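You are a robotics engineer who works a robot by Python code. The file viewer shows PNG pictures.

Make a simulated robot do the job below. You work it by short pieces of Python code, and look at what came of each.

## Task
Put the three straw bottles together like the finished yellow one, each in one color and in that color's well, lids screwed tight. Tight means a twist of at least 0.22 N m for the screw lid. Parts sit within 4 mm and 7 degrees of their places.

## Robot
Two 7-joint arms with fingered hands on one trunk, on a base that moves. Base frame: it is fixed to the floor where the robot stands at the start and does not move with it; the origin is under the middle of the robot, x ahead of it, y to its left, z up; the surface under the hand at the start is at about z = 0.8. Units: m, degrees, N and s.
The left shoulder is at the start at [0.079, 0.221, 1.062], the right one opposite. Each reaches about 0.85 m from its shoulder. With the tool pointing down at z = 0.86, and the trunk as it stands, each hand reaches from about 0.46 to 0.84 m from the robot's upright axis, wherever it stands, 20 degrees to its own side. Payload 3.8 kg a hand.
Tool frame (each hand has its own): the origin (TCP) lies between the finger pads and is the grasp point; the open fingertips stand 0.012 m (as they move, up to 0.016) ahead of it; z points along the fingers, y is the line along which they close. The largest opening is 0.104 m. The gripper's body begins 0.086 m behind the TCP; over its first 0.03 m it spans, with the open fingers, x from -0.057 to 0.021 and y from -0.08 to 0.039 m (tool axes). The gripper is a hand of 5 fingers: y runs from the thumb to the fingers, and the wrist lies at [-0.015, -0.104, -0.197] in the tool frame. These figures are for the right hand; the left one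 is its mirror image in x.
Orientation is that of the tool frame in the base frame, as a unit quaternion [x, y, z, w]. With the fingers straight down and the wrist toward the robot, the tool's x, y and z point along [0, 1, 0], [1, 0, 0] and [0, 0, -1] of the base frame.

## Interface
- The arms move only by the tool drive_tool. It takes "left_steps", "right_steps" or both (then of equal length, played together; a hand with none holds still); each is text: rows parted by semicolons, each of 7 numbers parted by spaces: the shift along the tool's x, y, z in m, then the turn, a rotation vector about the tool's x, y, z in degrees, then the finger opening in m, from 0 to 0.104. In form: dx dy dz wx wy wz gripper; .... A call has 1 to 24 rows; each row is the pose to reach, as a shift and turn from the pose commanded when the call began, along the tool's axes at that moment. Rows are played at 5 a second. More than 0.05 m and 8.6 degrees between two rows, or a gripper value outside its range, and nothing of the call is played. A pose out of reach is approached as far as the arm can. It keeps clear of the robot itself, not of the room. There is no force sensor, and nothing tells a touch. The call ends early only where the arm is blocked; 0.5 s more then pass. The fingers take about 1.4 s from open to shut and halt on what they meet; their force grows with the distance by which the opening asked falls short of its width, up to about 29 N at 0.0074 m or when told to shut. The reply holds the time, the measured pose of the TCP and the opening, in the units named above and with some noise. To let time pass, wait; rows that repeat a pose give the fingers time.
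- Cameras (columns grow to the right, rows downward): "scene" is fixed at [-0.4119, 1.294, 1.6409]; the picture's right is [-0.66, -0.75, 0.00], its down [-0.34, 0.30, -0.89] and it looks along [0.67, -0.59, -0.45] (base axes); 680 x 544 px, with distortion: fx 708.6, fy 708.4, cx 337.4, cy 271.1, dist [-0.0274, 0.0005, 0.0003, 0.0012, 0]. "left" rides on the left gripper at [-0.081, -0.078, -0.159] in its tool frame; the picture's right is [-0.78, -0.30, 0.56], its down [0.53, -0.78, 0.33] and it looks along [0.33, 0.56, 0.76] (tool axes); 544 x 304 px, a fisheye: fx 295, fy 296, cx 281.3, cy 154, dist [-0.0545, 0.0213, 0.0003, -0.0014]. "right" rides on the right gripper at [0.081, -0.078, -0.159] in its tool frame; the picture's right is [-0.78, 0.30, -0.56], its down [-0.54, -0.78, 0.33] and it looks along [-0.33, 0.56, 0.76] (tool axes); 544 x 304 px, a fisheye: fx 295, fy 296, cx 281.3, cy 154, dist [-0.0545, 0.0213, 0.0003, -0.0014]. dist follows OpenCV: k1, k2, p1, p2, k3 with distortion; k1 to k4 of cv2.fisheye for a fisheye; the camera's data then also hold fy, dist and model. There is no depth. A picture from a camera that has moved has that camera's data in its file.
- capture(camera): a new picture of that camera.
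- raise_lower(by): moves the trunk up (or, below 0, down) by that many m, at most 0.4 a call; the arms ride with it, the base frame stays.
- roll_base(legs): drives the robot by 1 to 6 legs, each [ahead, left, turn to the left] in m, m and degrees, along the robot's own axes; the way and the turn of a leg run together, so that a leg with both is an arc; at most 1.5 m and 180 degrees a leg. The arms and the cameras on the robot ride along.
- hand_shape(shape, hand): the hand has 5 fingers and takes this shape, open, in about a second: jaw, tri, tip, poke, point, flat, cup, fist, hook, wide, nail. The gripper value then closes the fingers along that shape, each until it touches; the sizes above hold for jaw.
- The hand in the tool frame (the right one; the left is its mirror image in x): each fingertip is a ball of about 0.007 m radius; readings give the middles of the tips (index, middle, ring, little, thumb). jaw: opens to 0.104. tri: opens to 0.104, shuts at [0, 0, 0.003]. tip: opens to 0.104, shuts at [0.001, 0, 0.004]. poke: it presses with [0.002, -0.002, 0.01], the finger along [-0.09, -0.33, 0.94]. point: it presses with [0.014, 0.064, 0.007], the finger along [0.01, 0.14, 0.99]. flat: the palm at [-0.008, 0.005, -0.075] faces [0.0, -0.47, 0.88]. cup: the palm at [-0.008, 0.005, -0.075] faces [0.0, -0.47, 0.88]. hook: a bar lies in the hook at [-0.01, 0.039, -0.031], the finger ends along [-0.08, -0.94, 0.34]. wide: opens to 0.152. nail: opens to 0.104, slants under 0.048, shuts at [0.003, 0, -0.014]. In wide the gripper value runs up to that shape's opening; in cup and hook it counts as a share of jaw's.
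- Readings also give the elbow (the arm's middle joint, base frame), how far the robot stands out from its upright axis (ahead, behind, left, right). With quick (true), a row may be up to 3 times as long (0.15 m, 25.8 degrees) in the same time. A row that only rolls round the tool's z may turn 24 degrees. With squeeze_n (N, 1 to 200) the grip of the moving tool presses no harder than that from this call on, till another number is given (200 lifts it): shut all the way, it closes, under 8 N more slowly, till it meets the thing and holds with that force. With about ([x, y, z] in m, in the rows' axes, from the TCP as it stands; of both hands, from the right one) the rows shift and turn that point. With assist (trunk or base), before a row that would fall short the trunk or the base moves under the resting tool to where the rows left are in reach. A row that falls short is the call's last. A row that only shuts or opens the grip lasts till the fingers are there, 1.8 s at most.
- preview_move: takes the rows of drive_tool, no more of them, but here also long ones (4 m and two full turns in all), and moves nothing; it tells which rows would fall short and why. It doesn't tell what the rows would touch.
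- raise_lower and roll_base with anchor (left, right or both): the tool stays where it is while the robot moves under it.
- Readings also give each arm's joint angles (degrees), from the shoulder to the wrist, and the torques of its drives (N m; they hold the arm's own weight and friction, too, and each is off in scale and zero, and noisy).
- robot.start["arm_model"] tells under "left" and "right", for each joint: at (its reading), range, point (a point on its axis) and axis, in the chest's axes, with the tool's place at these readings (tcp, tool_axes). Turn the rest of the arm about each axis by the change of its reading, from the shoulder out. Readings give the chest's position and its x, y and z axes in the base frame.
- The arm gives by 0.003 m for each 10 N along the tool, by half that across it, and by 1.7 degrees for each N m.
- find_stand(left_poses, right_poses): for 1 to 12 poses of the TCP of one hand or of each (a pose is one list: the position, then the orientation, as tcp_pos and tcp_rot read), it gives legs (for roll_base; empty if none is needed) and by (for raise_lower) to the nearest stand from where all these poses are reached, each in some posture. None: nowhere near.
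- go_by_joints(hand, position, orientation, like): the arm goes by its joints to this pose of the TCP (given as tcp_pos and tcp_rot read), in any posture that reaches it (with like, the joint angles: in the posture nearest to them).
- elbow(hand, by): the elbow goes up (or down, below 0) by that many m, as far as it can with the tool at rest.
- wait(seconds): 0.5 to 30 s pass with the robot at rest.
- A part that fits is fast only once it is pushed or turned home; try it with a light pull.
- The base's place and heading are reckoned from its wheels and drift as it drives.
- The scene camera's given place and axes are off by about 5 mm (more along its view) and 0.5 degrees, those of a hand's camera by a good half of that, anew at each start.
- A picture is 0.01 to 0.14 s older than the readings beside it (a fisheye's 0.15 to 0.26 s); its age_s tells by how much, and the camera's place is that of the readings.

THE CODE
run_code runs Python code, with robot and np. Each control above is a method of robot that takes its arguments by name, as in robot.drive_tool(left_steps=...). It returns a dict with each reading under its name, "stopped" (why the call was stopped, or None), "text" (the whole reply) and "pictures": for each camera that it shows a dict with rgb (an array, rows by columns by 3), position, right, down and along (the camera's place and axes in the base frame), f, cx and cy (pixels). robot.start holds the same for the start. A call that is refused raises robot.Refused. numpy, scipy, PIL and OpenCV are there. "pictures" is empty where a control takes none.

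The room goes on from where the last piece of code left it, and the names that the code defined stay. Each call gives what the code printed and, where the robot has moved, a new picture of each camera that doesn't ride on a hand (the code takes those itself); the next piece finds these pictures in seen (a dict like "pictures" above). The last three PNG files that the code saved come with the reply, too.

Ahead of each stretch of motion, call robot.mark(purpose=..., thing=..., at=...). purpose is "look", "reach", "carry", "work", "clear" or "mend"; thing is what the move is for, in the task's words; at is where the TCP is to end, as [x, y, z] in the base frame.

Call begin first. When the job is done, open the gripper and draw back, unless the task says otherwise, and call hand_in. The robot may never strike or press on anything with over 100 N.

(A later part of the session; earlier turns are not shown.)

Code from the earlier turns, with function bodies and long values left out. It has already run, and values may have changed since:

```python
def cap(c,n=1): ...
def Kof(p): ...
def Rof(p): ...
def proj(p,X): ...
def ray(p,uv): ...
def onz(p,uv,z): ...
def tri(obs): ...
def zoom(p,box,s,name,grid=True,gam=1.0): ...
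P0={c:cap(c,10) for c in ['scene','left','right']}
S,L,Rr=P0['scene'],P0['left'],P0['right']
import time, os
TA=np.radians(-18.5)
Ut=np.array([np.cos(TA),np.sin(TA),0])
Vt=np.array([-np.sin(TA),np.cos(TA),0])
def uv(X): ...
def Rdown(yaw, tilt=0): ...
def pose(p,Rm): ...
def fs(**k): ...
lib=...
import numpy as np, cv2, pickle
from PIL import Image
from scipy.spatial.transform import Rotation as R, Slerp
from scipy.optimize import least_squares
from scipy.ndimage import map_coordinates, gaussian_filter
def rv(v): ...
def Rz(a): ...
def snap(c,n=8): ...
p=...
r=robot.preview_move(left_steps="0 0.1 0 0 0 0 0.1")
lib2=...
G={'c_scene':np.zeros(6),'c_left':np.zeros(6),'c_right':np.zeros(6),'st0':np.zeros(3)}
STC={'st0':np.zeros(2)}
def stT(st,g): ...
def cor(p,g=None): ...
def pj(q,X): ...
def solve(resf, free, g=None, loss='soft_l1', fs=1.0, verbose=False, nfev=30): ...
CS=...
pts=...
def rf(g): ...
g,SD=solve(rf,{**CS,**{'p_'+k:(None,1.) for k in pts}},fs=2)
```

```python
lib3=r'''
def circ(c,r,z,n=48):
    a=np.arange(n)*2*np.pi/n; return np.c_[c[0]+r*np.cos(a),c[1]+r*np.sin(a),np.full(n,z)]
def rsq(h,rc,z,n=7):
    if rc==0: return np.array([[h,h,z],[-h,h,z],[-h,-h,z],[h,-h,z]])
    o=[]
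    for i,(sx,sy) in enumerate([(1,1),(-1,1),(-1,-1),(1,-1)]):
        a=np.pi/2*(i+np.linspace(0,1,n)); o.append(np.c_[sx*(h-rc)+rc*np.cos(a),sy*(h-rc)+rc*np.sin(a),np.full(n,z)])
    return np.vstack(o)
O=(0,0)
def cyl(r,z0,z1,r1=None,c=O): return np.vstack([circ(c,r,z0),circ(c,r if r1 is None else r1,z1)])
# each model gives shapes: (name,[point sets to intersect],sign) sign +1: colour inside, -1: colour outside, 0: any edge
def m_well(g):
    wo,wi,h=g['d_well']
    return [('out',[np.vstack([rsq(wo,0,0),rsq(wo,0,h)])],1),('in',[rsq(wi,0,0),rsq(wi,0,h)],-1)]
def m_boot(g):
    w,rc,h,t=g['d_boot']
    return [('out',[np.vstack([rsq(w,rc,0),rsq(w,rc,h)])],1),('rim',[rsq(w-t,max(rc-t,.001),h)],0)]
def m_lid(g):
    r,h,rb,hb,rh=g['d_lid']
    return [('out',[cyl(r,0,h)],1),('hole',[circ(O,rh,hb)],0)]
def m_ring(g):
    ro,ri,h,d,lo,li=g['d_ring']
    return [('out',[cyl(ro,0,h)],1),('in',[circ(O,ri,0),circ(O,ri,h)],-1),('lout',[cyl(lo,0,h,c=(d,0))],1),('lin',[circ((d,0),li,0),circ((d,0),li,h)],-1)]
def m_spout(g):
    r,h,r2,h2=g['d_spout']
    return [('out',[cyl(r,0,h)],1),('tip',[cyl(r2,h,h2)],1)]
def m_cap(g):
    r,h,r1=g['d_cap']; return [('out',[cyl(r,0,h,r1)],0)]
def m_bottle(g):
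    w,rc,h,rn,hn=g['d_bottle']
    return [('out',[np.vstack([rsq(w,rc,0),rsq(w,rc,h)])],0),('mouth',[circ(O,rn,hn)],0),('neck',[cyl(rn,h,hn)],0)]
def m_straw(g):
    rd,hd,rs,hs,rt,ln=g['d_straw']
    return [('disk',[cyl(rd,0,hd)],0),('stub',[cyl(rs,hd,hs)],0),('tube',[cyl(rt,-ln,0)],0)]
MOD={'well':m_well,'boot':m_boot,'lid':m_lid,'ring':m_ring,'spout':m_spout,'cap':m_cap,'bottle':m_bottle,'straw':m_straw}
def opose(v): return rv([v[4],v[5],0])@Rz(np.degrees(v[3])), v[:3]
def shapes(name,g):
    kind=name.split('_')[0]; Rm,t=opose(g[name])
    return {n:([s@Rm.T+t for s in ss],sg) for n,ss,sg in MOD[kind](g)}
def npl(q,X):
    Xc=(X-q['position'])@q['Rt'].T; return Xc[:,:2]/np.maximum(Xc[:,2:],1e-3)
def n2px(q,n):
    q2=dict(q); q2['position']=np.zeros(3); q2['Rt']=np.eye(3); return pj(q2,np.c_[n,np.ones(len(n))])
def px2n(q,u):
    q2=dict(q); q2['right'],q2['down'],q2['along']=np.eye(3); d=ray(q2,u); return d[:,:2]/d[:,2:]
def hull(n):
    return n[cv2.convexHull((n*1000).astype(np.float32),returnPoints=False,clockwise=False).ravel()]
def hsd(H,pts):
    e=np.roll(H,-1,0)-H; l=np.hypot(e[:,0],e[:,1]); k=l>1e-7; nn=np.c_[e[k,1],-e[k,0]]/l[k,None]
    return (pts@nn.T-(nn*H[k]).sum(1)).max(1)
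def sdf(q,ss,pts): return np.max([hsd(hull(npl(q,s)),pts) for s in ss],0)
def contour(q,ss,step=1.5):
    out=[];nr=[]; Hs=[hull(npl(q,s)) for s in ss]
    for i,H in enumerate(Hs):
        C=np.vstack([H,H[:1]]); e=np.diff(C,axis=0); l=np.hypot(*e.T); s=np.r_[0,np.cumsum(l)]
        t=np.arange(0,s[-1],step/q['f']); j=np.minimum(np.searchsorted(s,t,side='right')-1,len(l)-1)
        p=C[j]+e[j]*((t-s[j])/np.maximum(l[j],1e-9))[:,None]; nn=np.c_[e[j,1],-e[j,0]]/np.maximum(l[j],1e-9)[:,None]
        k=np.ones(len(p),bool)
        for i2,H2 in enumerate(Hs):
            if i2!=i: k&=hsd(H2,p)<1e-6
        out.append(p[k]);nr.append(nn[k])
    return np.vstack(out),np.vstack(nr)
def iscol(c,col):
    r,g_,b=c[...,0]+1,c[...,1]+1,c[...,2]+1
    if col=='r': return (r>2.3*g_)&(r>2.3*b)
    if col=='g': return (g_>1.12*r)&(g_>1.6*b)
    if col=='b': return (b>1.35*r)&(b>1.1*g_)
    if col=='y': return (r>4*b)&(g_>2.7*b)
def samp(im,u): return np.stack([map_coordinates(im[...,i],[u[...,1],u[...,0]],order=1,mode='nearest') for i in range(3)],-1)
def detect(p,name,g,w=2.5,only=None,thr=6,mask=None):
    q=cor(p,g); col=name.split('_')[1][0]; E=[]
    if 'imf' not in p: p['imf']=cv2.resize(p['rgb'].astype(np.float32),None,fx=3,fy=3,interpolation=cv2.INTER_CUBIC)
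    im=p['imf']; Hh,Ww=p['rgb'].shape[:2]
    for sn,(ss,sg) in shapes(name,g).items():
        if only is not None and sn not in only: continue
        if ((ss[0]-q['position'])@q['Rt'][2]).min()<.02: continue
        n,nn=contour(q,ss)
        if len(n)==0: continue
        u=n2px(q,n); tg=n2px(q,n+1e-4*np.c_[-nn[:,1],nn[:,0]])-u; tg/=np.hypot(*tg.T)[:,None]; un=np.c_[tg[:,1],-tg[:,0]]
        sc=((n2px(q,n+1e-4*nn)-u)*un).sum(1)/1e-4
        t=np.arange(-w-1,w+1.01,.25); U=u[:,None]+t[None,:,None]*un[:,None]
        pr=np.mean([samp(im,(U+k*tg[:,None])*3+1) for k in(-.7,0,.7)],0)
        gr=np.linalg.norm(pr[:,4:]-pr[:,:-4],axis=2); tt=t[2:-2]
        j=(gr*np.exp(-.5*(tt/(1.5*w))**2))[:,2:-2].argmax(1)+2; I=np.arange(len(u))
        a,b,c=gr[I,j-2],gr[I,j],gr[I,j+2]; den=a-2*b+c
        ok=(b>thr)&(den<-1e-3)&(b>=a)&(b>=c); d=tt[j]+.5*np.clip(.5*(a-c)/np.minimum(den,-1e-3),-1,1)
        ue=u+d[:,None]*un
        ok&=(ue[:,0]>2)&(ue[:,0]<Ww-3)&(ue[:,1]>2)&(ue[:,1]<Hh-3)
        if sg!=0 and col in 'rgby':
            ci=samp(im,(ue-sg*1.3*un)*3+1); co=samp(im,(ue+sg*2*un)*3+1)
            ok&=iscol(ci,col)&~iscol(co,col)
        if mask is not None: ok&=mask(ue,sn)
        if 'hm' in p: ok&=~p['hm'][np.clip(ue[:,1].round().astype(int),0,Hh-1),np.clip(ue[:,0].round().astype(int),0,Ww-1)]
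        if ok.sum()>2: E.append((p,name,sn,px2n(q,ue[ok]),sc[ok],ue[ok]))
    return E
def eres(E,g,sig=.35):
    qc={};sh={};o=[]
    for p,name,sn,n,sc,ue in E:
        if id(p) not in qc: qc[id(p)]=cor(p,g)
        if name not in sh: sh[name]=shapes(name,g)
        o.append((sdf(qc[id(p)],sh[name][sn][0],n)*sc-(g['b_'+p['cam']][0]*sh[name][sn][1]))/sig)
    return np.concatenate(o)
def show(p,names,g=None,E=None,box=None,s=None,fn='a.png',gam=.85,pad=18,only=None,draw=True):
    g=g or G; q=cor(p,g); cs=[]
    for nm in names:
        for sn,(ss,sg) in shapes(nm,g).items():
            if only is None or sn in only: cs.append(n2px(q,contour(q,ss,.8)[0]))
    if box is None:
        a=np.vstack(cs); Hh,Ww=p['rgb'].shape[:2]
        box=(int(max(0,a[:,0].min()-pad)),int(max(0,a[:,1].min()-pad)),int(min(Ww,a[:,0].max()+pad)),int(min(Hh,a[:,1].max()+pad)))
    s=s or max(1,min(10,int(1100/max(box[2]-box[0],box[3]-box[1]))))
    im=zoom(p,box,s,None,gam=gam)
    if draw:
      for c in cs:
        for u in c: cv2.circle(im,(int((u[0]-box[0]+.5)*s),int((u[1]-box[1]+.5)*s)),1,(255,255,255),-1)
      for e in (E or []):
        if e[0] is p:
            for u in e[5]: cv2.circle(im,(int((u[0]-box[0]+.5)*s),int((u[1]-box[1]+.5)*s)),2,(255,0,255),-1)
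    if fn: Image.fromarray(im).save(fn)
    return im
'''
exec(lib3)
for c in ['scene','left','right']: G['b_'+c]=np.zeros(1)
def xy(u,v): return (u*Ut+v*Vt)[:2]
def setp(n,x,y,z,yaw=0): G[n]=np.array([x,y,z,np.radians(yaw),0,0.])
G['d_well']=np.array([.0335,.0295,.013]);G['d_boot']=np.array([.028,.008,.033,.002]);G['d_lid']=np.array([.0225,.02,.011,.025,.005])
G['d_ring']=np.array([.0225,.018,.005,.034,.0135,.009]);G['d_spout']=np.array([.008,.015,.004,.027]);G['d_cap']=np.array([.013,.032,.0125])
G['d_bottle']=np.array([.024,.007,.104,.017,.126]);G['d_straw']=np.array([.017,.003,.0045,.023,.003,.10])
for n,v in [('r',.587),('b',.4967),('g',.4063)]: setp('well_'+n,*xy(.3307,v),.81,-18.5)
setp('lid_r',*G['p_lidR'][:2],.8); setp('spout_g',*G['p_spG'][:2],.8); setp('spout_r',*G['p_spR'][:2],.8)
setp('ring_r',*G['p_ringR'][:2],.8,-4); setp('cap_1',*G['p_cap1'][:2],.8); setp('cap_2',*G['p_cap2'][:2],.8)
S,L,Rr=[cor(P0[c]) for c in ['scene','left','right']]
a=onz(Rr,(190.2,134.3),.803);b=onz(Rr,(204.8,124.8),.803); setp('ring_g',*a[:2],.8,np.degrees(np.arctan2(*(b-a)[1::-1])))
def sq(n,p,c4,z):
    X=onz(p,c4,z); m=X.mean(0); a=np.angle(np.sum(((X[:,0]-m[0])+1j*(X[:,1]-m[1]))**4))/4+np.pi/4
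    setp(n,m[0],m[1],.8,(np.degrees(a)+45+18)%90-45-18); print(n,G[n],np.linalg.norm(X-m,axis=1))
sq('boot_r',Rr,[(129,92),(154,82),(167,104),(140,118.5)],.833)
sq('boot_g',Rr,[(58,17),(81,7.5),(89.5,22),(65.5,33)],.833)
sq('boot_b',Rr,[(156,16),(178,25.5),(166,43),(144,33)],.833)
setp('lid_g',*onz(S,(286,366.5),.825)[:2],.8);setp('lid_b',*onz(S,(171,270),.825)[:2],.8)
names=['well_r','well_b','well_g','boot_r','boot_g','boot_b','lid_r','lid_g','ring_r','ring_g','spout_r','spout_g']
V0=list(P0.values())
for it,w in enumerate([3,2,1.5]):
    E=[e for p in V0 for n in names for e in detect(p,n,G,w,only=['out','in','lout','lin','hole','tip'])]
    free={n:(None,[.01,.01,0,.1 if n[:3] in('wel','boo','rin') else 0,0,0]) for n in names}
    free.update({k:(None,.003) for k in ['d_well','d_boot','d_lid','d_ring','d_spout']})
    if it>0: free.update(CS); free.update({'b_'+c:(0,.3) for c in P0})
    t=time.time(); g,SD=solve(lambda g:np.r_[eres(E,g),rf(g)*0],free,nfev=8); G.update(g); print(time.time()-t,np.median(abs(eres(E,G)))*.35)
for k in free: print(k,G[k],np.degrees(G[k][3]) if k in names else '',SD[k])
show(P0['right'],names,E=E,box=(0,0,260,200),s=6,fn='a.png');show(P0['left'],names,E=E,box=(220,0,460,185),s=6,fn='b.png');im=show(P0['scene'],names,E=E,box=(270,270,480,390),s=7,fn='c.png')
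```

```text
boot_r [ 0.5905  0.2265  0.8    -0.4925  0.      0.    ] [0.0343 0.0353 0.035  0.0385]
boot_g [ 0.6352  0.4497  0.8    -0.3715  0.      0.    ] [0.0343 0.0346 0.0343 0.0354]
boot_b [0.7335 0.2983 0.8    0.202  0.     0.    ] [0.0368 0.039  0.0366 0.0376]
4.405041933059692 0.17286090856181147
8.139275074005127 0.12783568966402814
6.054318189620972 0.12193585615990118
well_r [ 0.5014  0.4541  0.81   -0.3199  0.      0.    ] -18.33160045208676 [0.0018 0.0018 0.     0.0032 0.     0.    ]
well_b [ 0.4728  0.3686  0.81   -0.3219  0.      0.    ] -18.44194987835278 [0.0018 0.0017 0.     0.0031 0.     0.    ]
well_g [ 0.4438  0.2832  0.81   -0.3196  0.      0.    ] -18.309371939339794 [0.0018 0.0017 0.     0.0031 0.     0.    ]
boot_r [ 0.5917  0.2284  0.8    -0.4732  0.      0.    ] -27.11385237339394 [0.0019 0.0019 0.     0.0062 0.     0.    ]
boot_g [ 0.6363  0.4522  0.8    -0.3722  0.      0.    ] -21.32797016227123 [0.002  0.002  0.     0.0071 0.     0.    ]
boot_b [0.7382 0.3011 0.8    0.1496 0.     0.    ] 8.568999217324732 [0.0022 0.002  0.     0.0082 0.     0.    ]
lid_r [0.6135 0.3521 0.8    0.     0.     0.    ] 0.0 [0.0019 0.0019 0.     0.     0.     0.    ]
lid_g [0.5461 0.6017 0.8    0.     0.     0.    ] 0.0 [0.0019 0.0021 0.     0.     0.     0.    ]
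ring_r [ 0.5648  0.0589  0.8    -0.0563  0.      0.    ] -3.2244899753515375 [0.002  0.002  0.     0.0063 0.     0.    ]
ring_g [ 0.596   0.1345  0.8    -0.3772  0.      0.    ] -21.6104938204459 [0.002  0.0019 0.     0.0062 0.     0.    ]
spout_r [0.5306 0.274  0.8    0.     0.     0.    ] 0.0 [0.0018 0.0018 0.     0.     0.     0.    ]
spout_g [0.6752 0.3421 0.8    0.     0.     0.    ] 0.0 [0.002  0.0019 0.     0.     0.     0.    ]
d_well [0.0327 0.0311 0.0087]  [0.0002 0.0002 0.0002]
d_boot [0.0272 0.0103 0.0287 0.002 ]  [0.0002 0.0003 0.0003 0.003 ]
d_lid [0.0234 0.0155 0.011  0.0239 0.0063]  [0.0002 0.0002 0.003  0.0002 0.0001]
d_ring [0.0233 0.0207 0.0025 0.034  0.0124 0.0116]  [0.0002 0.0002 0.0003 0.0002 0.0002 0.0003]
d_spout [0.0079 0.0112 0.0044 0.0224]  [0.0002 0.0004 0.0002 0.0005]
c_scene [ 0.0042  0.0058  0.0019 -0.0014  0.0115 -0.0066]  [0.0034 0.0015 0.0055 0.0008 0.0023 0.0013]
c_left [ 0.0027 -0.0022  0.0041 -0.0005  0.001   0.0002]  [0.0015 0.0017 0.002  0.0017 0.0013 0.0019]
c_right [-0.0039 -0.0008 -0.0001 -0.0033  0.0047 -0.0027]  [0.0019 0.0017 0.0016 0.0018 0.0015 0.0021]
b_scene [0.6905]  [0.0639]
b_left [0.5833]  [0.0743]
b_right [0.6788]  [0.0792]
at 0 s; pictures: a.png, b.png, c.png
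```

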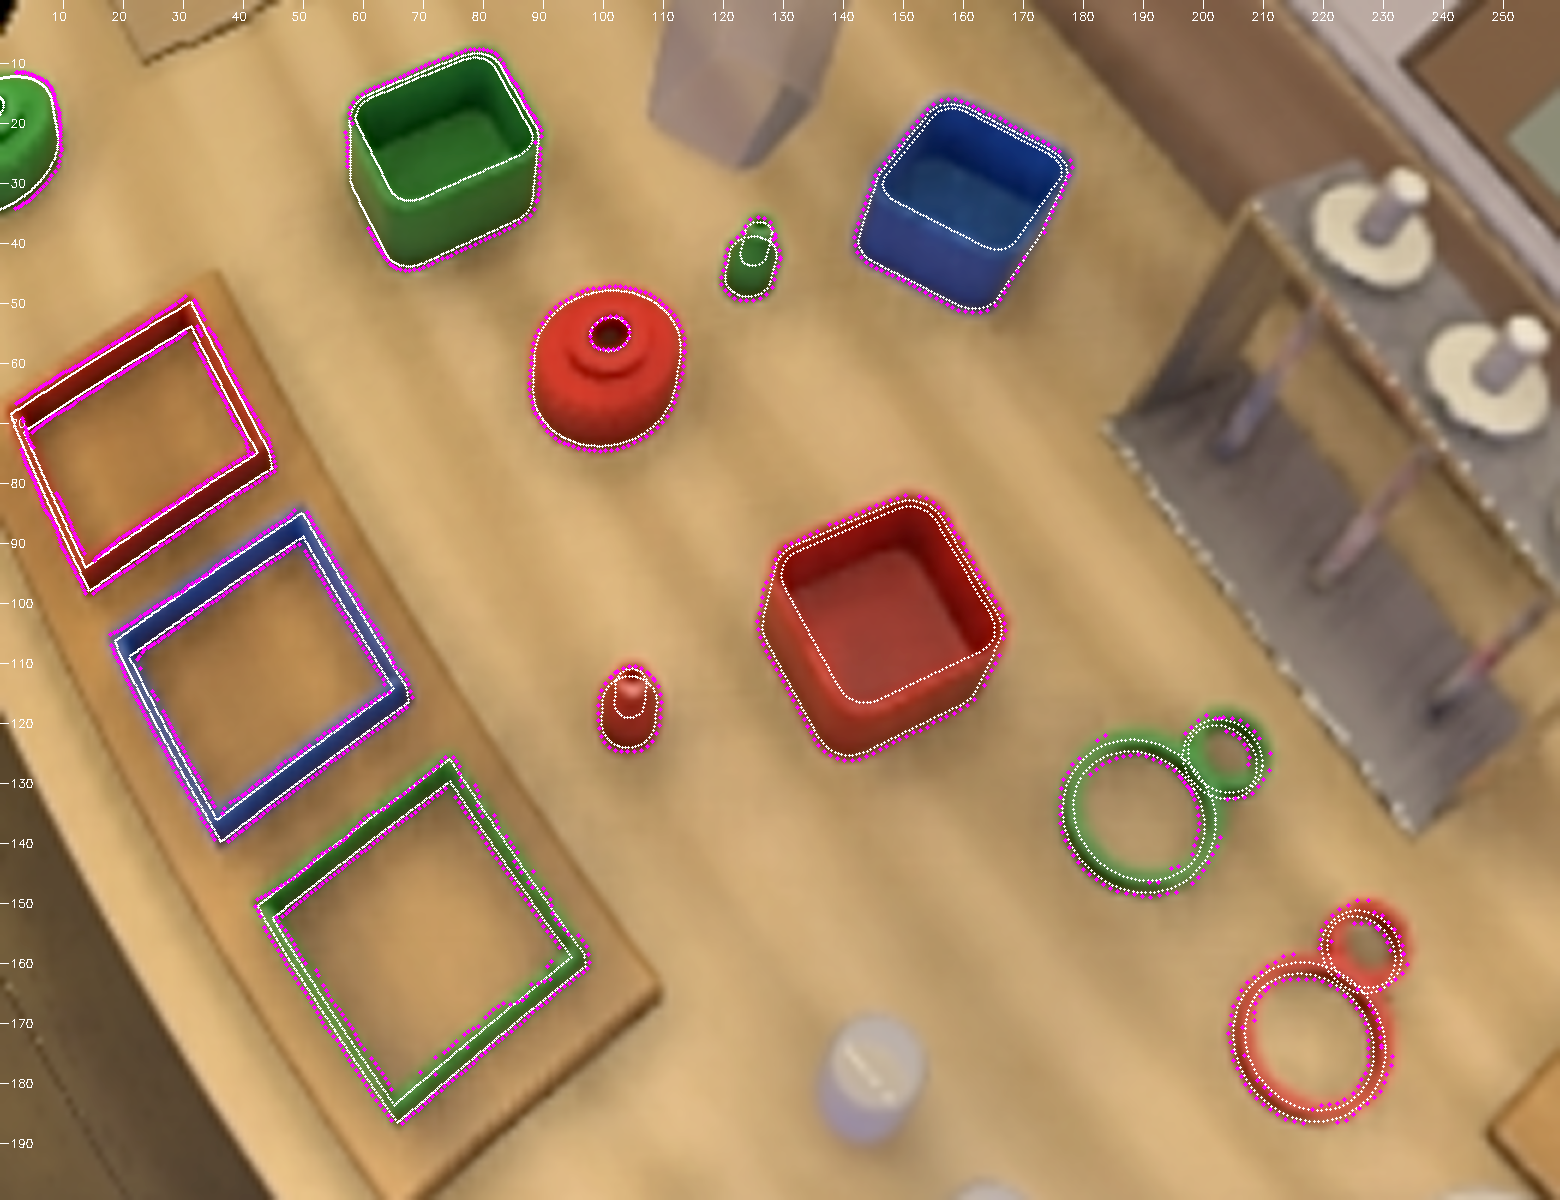

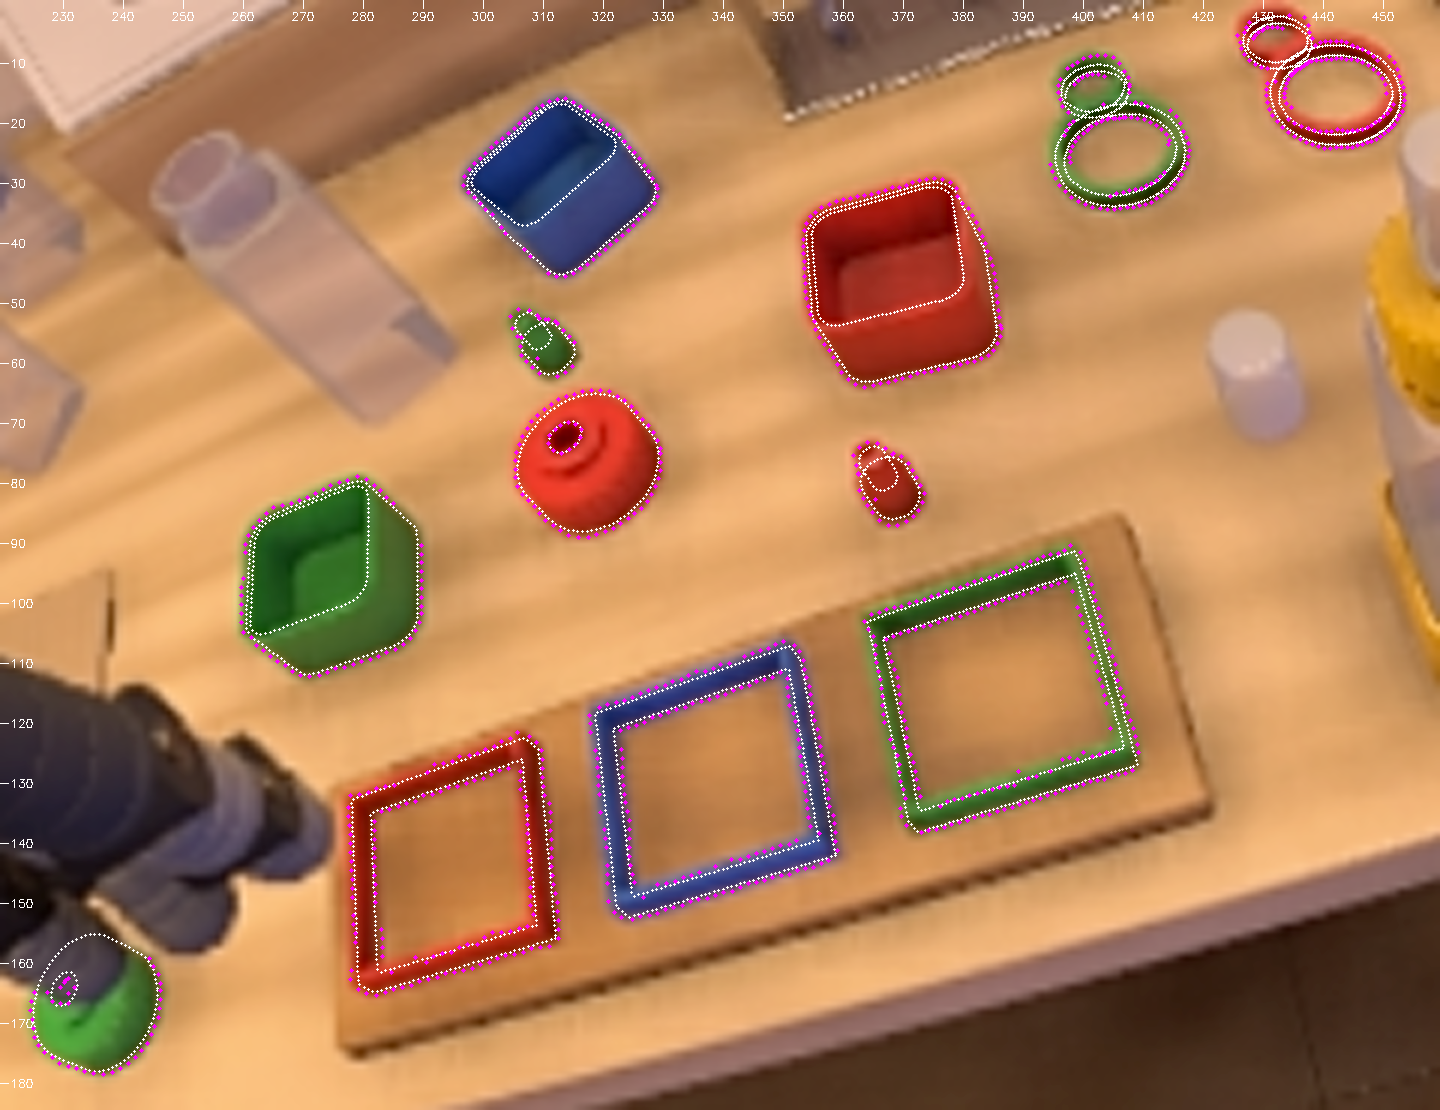

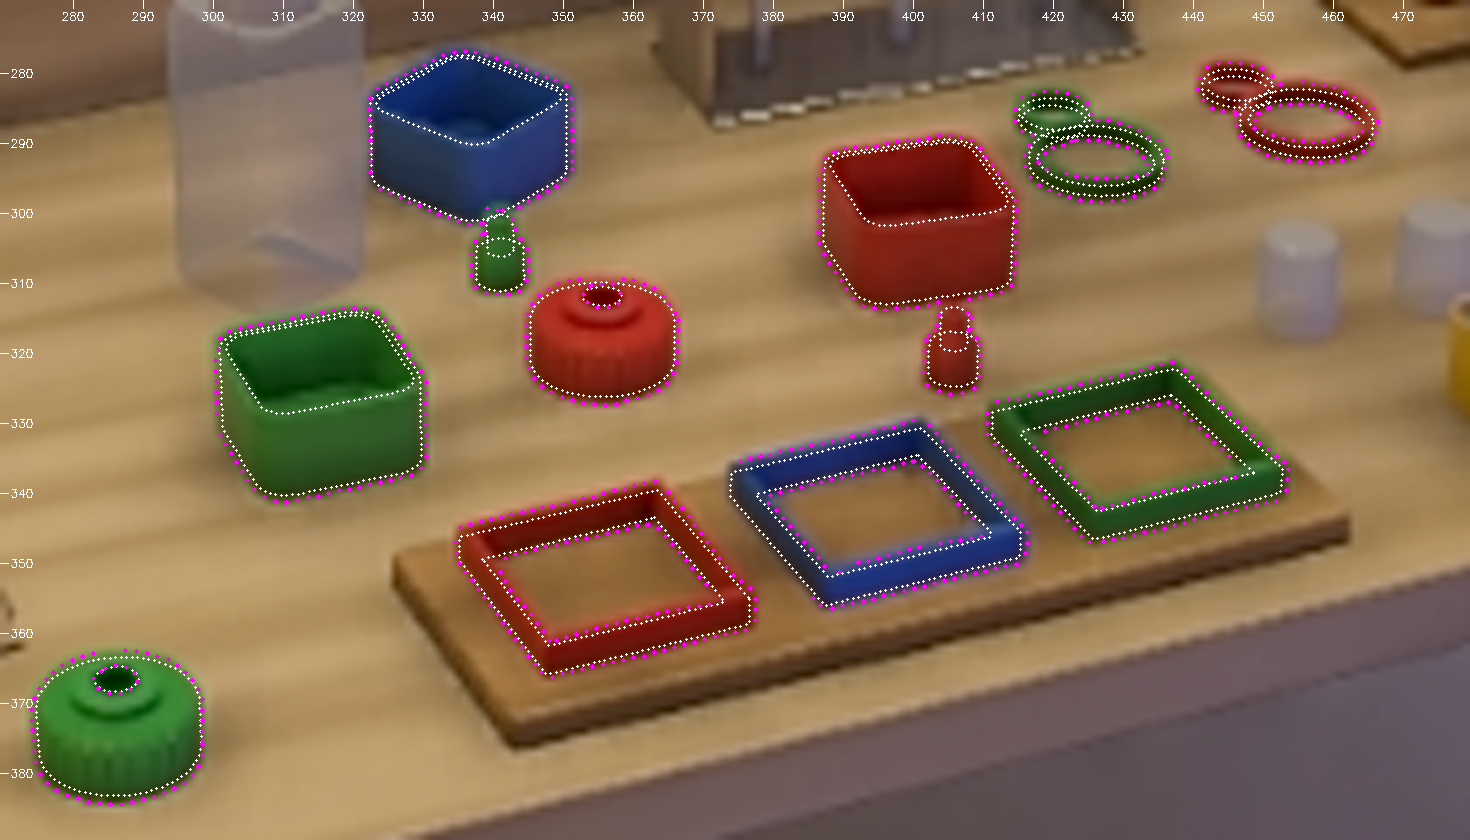

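```python
lib4=r'''
LAST=dict(robot.start); LOG=[]; ST='st0'; VIEWS={}
def keep(r):
    if 'left_tcp_pos' in r:
        LAST.update({k:v for k,v in r.items() if k!='pictures'}); LOG.append({k:v for k,v in r.items() if k!='pictures'})
    if r.get('stopped'): print('STOPPED',r['stopped'])
    return r
def w2b(p,Rm):
    A,t=stT(ST,G); return A.T@(np.array(p)-t),A.T@Rm
def b2w(p,Rm):
    A,t=stT(ST,G); return A@np.array(p)+t,A@Rm
def rd(h,r=None):
    r=r or LAST; return np.array(r[h+'_tcp_pos']),R.from_quat(r[h+'_tcp_rot']).as_matrix()
def yawof(Rm): return np.degrees(np.arctan2(Rm[1,1],Rm[0,1]))
def tiltof(Rm): return np.degrees(np.array([Rm[0,2],Rm[1,2]]))
def plan(p0,R0,g0,wps,smooth=1.0):
    # wps: (pos,Rm,grip,speed m/s[,deg/s]); rounded corners, eased ends
    Ps=[p0];Rs=[R0];Gs=[g0];T=[0]
    for w in wps:
        p=np.array(w[0],float); Rm=w[1] if w[1] is not None else Rs[-1]; gr=w[2] if w[2] is not None else Gs[-1]; v=w[3]; om=w[4] if len(w)>4 else 40
        dt=max(np.linalg.norm(p-Ps[-1])/v,np.degrees(R.from_matrix(Rs[-1].T@Rm).magnitude())/om,.05)
        Ps.append(p);Rs.append(Rm);Gs.append(gr);T.append(T[-1]+dt)
    rvs=[np.zeros(3)]
    for Rm in Rs[1:]:
        v=R.from_matrix(R0.T@Rm).as_rotvec(); a=np.linalg.norm(v)
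        if a>1e-6:
            v2=v*(a-2*np.pi)/a
            if np.linalg.norm(v2-rvs[-1])<np.linalg.norm(v-rvs[-1]): v=v2
        rvs.append(v)
    X=np.c_[(np.array(Ps)-p0)@R0,np.degrees(rvs),Gs]; T=np.array(T)
    hw=.25*smooth; n=max(1,int(np.ceil((T[-1]+2*hw)/.2-.3))); ts=-hw+(T[-1]+2*hw)*np.arange(1,n+1)/n
    k=np.linspace(-hw,hw,21); wt=np.hanning(23)[1:-1]; wt/=wt.sum()
    return np.array([[np.interp(t+k,T,X[:,j])@wt for j in range(7)] for t in ts])
def txt(rows): return '; '.join(' '.join('%.5f'%x for x in r[:3])+' '+' '.join('%.3f'%x for x in r[3:6])+' %.4f'%min(max(r[6],0),.104) for r in rows)
GRIP={'left':.104,'right':.104}
def rebase(rows,row):
    A=rv(np.radians(row[3:6])); o=rows.copy(); o[:,:3]=(rows[:,:3]-row[:3])@A
    o[:,3:6]=np.degrees((R.from_matrix(A).inv()*R.from_rotvec(np.radians(rows[:,3:6]))).as_rotvec()); return o
def play(rowsd,**kw):
    n=max(len(v) for v in rowsd.values())
    rowsd={h:np.vstack([v]+[v[-1:]]*(n-len(v))) for h,v in rowsd.items()}
    while True:
        m=min(24,len(next(iter(rowsd.values()))))
        r=keep(robot.drive_tool(**{h+'_steps':txt(v[:m]) for h,v in rowsd.items()},**kw))
        for h,v in rowsd.items(): GRIP[h]=float(v[m-1,6])
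        if r.get('stopped') or len(next(iter(rowsd.values())))==m: return r
        rowsd={h:rebase(v[m:],v[m-1]) for h,v in rowsd.items()}
def prev(h,rows):
    ix=np.unique(np.linspace(0,len(rows)-1,min(24,len(rows))).round().astype(int))
    t=robot.preview_move(**{h+'_steps':txt(rows[ix])})['text']
    return 'every row is in reach' in t,'\n'.join(l for l in t.split('\n') if 'fingertips' not in l)
def tcp(h): return b2w(*rd(h))
def go(h,wps,smooth=1.0,check=True,dry=False,**kw):
    rows=plan(*tcp(h),GRIP[h],wps,smooth)
    if check or dry:
        ok,t=prev(h,rows)
        if not ok or dry:
            print(len(rows),'rows:',t)
            if dry: return ok
            raise RuntimeError('out of reach')
    r=play({h:rows},**kw); rep(h); return r
def rep(h):
    p,Rm=tcp(h); print(h,'t=%.1f'%LAST['clock'],'tcp',p,'yaw %.2f'%yawof(Rm),'tilt',tiltof(Rm).round(2),'grip',LAST[h+'_grip_width'],'q',LAST[h+'_joint angles'],'tq',LAST[h+'_joint torques'])
def view(key,c,n=6):
    p=snap(c,n); p['st']=ST; p['rd']=dict(LAST); p['key']=key; VIEWS[key]=p; return p
def mark(purpose,thing,at): robot.mark(purpose=purpose,thing=thing,at=[float(x) for x in w2b(np.array(at,float),np.eye(3))[0]])
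'''
exec(lib4)
for c in P0: P0[c]['st']='st0'; P0[c]['key']='0'+c; P0[c]['rd']=dict(LAST); VIEWS['0'+c]=P0[c]
def pv(h,seq):
    rows=plan(*tcp(h),GRIP[h],[(p,Rdown(y),None,.2) for p,y in seq]); print([(np.round(p,2).tolist(),y) for p,y in seq[-2:]],prev(h,rows)[1])
for y in [-21,69]:
    pv('left',[([.636,.452,.95],y),([.636,.452,.82],y),([.636,.452,.92],y),([.444,.283,.92],y),([.444,.283,.83],y)])
    pv('left',[([.592,.228,.95],y),([.592,.228,.82],y),([.592,.228,.92],y),([.501,.454,.92],y),([.501,.454,.83],y)])
for y in [8,-82]:
    pv('left',[([.738,.301,.95],y),([.738,.301,.82],y),([.738,.301,.92],y),([.473,.369,.92],y),([.473,.369,.83],y)])
for y0,y1 in [(60,-60),(90,-90),(120,-60),(60,-120)]:
    pv('left',[([.473,.369,1.0],y0),([.473,.369,.94],y0),([.473,.369,.94],(y0+y1)/2),([.473,.369,.94],y1)])
```

```text
[([0.44, 0.28, 0.92], -21), ([0.44, 0.28, 0.83], -21)] every row is in reach
[([0.5, 0.45, 0.92], -21), ([0.5, 0.45, 0.83], -21)] every row is in reach
[([0.44, 0.28, 0.92], 69), ([0.44, 0.28, 0.83], 69)] every row is in reach
[([0.5, 0.45, 0.92], 69), ([0.5, 0.45, 0.83], 69)] every row is in reach
[([0.47, 0.37, 0.92], 8), ([0.47, 0.37, 0.83], 8)] every row is in reach
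[([0.47, 0.37, 0.92], -82), ([0.47, 0.37, 0.83], -82)] left hand would fall short: row 11, 12, 13, 14, 15, 16, 17 (row 11: the arm is stretched; short by 0.059 m and 9.0 degrees; another posture of the arm reaches the last pose; with assist the robot looks for a place from which the rows are in reach)
[([0.47, 0.37, 0.94], 0.0), ([0.47, 0.37, 0.94], -60)] every row is in reach
[([0.47, 0.37, 0.94], 0.0), ([0.47, 0.37, 0.94], -90)] every row is in reach
[([0.47, 0.37, 0.94], 30.0), ([0.47, 0.37, 0.94], -60)] every row is in reach
[([0.47, 0.37, 0.94], -30.0), ([0.47, 0.37, 0.94], -120)] every row is in reach
at 0 s; pictures: scene
```

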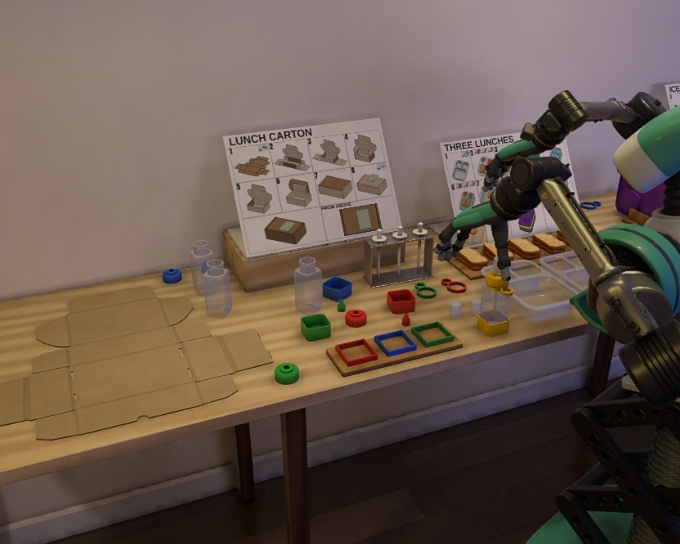

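```python
mark('reach','green boot',[.6363,.4522,.822])
r=keep(robot.hand_shape(shape='tri',hand='left')); print(r['text'])
go('left',[([.60,.445,.97],Rdown(-18),.082,.22),([.6363,.4522,.885],Rdown(-21.3),.078,.15)])
print(LAST['left_fingertips'])
p=view('a1','left'); show(p,names,box=(0,0,544,304),s=3,fn='a.png')
zoom(view('s1','scene'),(200,130,680,400),3,'b.png')
```

```text
clock: 0.9
left_tcp_pos: [0.2609, 0.3788, 1.0867]
left_tcp_rot: [0.707, 0.707, -0.001, 0.0]
left_grip_width: 0.1021
left_shape: tri
left_fingertips: [[-0.0085, 0.0578, 0.0031], [0.0091, 0.0595, 0.0032], [0.0248, -0.0077, -0.0507], [0.0361, -0.0095, -0.0557], [0.0004, -0.0592, 0.0019]]
left_joint angles: [100.9, 133.6, -36.4, 135.3, 123.6, -85.5, 13.2]
left_joint torques: [-3.01, 0.18, 4.3, -3.67, -0.17, 0.79, -0.02]
left_elbow: [-0.1076, 0.4458, 1.0962]
right_tcp_pos: [0.4237, 0.071, 1.0933]
right_tcp_rot: [0.707, 0.707, -0.001, 0.0]
right_grip_width: 0.1038
right_shape: jaw
right_fingertips: [[0.0062, 0.0588, 0.0034], [-0.011, 0.0587, 0.0041], [-0.0287, 0.0591, 0.0004], [-0.0429, 0.0573, -0.0185], [-0.0004, -0.0585, 0.0026]]
right_joint angles: [134.9, 14.2, -78.2, 103.2, -93.5, 101.3, -92.0]
right_joint torques: [12.17, 1.42, 7.05, -3.22, -0.82, -0.04, 0.0]
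right_elbow: [0.3235, -0.2654, 1.2135]
trunk travel left (down, up): [-0.15, 0.306]
robot x, y, heading: [-0.0012, 0.0013, -0.2]
stands out: [0.501, 0.316, 0.518, 0.321]
chest position: [0.0407, 0.0003, 1.0709]
chest axes: [[0.9701, 0.0, -0.2429], [0.0, 1.0, -0.0001], [0.2429, 0.0001, 0.9701]]
left t=4.2 tcp [0.6377 0.4538 0.8853] yaw -21.19 tilt [-0.06  0.09] grip 0.0785 q [77.8, 62.5, -45.8, 68.6, 84.7, -69.9, -22.8] tq [13.45, 4.92, 6.81, 2.54, 0.24, 0.83, 0.05]
[[-0.0075, 0.0456, 0.0039], [0.0094, 0.0458, 0.0037], [0.0248, -0.0066, -0.0549], [0.0359, -0.0074, -0.0611], [0.0009, -0.0474, 0.0034]]
at 4 s; pictures: scene, a.png, b.png
```

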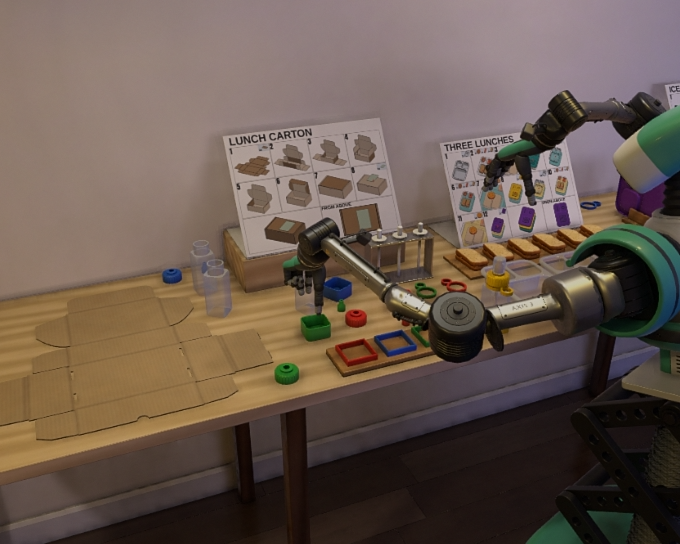

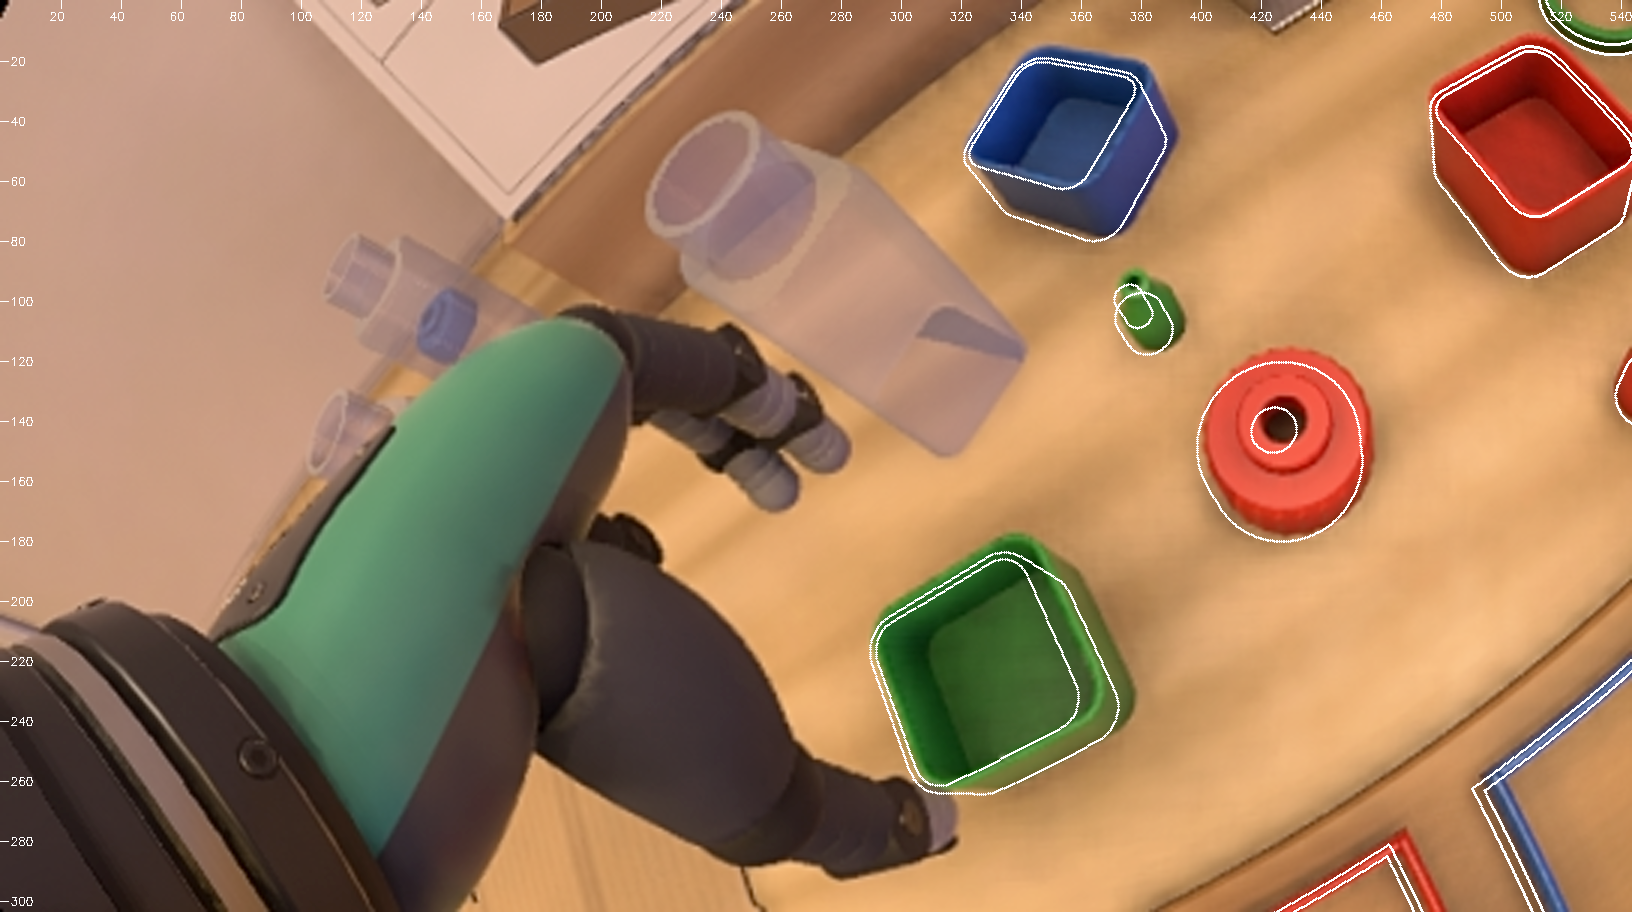

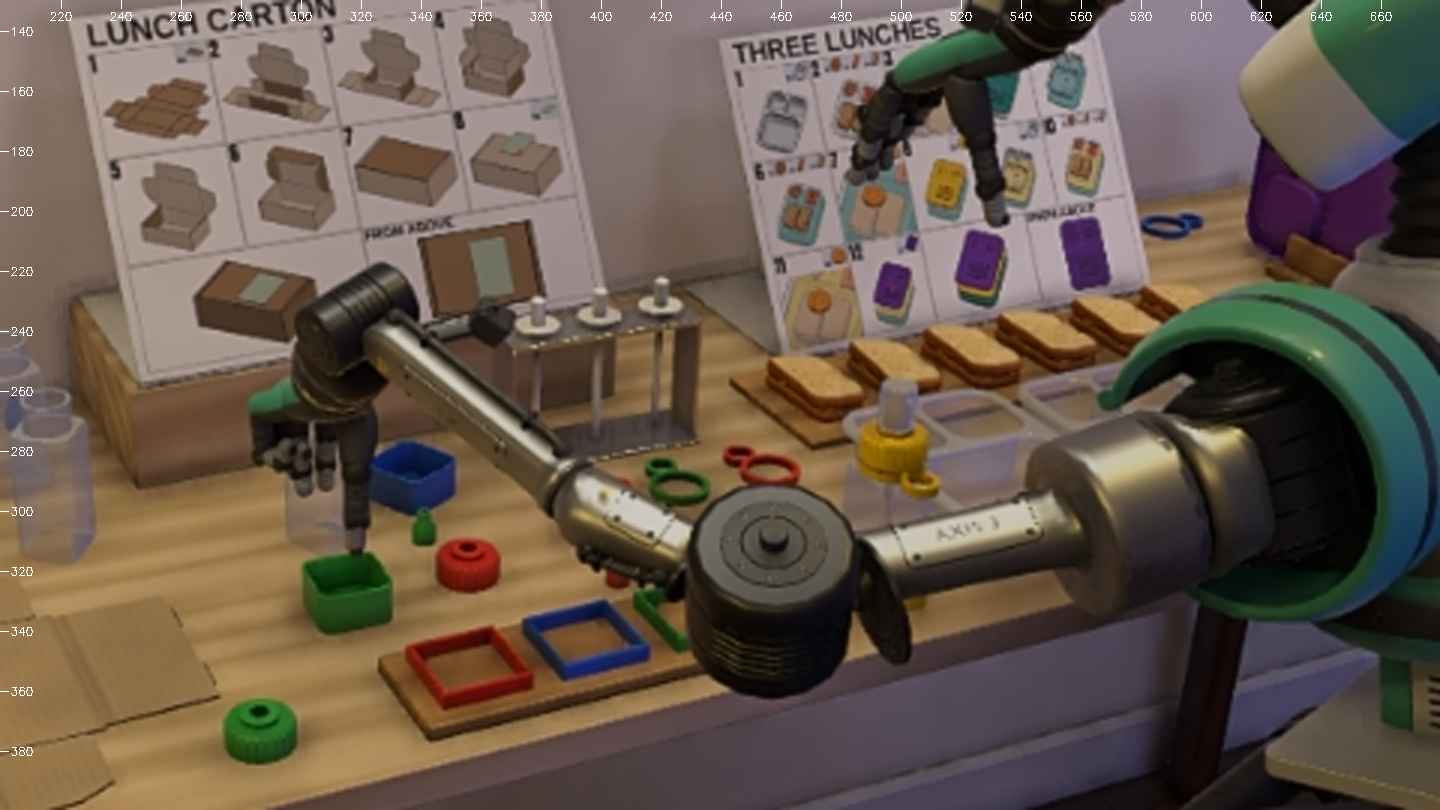

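```python
print(LAST['left_elbow'],LAST['chest position'],LAST['robot x, y, heading'])
def mount(p):
    t,Rm=rd(p['cam'],p['rd']); return Rm.T@(p['position']-t), np.degrees(R.from_matrix(Rof(p)@Rm).as_rotvec())
print(mount(VIEWS['0left']),mount(VIEWS['a1']),mount(VIEWS['0right']))
ON=['out','in','lout','lin','hole','tip']
DIMS=['d_well','d_boot','d_lid','d_ring','d_spout']
G['zt']=np.array([.8]);G['zb']=np.array([.81])
def tie(g,names):
    for n in names:
        g[n][2]=g['zb'][0] if n.startswith('well') else g['zt'][0]
for c in P0: G['b_'+c]=np.array([.2])
G['d_boot']=np.array([.028,.008,.03,.002]);G['d_well']=np.array([.0335,.030,.01]);G['d_ring']=np.array([.024,.0195,.004,.034,.0135,.0095]);G['d_lid']=np.array([.024,.018,.011,.024,.006]);G['d_spout']=np.array([.008,.014,.004,.025])
for it,w in enumerate([5,3,2,1.5]):
    E=[e for p in V0 for n in names for e in detect(p,n,G,min(w,2),only=ON)]+[e for n in names for e in detect(VIEWS['a1'],n,G,w,only=ON)]
    free={n:(None,[.01,.01,0,.1 if n[:3] in('wel','boo','rin') else 0,0,0]) for n in names}
    free.update({k:(None,.003) for k in DIMS}); free.update(CS); free.update({'b_'+c:(0.1,.05) for c in P0}); free['zt']=(.8,.004);free['zb']=(.81,.004)
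    def f(g): tie(g,names); return eres(E,g)
    t=time.time(); g,SD=solve(f,free,nfev=6); tie(g,names); G.update(g); print(time.time()-t,np.median(abs(eres(E,G)))*.35)
for k in free: print(k,G[k],np.degrees(G[k][3]) if k in names else '',SD[k])
im=show(VIEWS['a1'],names,E=E,box=(270,0,544,304),s=5,fn='a.png')
```

```text
[0.2256, 0.4711, 1.0112] [0.0408, 0.0003, 1.0704] [-0.0012, 0.0013, -0.2]
(array([-0.0789, -0.0776, -0.159 ]), array([ 38.7368,  38.512 , 143.5974])) (array([-0.0812, -0.078 , -0.1589]), array([ 38.7566,  38.4136, 143.6094])) (array([ 0.0806, -0.077 , -0.1594]), array([  38.6064,  -38.5344, -143.6138]))
4.189953565597534 0.14813857889935483
4.146989345550537 0.13728427890183578
3.9558465480804443 0.13624527248167445
3.9883487224578857 0.13139532944127333
well_r [ 0.4969  0.4516  0.8102 -0.3244  0.      0.    ] -18.58715708833737 [0.0015 0.0012 0.     0.0022 0.     0.    ]
well_b [ 0.4679  0.3665  0.8102 -0.3289  0.      0.    ] -18.842003563898302 [0.0014 0.0012 0.     0.0019 0.     0.    ]
well_g [ 0.4387  0.2815  0.8102 -0.3253  0.      0.    ] -18.63850217594206 [0.0012 0.0011 0.     0.0023 0.     0.    ]
boot_r [ 0.587   0.2258  0.7982 -0.4769  0.      0.    ] -27.323671593237187 [0.0012 0.001  0.     0.0032 0.     0.    ]
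boot_g [ 0.6326  0.4492  0.7982 -0.3757  0.      0.    ] -21.5286380369575 [0.0014 0.0012 0.     0.0036 0.     0.    ]
boot_b [0.7334 0.2973 0.7982 0.145  0.     0.    ] 8.310748272684798 [0.0012 0.0011 0.     0.0045 0.     0.    ]
lid_r [0.6089 0.3494 0.7982 0.     0.     0.    ] 0.0 [0.0013 0.0011 0.     0.     0.     0.    ]
lid_g [0.543  0.5989 0.7982 0.     0.     0.    ] 0.0 [0.0017 0.0014 0.     0.     0.     0.    ]
ring_r [ 0.5598  0.0557  0.7982 -0.0568  0.      0.    ] -3.254304540924724 [0.001  0.0009 0.     0.0055 0.     0.    ]
ring_g [ 0.5912  0.1317  0.7982 -0.3919  0.      0.    ] -22.45219709927766 [0.001  0.0009 0.     0.0052 0.     0.    ]
spout_r [0.5262 0.272  0.7982 0.     0.     0.    ] 0.0 [0.0012 0.0011 0.     0.     0.     0.    ]
spout_g [0.6706 0.3391 0.7982 0.     0.     0.    ] 0.0 [0.0013 0.0011 0.     0.     0.     0.    ]
d_well [0.0339 0.0296 0.0095]  [0.0001 0.0001 0.0001]
d_boot [0.0287 0.0113 0.0307 0.002 ]  [0.0001 0.0002 0.0001 0.003 ]
d_lid [0.0245 0.0177 0.011  0.0252 0.0066]  [0.0001 0.0002 0.003  0.0002 0.    ]
d_ring [0.0248 0.0193 0.0044 0.0342 0.0138 0.0099]  [0.0001 0.0001 0.0002 0.0002 0.0001 0.0002]
d_spout [0.0094 0.0131 0.0056 0.0241]  [0.0001 0.0003 0.0001 0.0004]
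c_scene [ 0.0031  0.0002  0.0016  0.0028  0.0077 -0.006 ]  [0.003  0.002  0.0028 0.0008 0.0014 0.0009]
c_left [ 0.0034  0.0014  0.0021 -0.0033 -0.0034 -0.0033]  [0.0014 0.0013 0.0017 0.0009 0.0007 0.0012]
c_right [-0.0039  0.0019 -0.0038  0.0042  0.003  -0.004 ]  [0.0013 0.0012 0.0017 0.001  0.0009 0.0013]
b_scene [0.0523]  [0.0211]
b_left [-0.0926]  [0.0234]
b_right [-0.088]  [0.0198]
zt [0.7982]  [0.0018]
zb [0.8102]  [0.0018]
at 4 s; pictures: a.png
```

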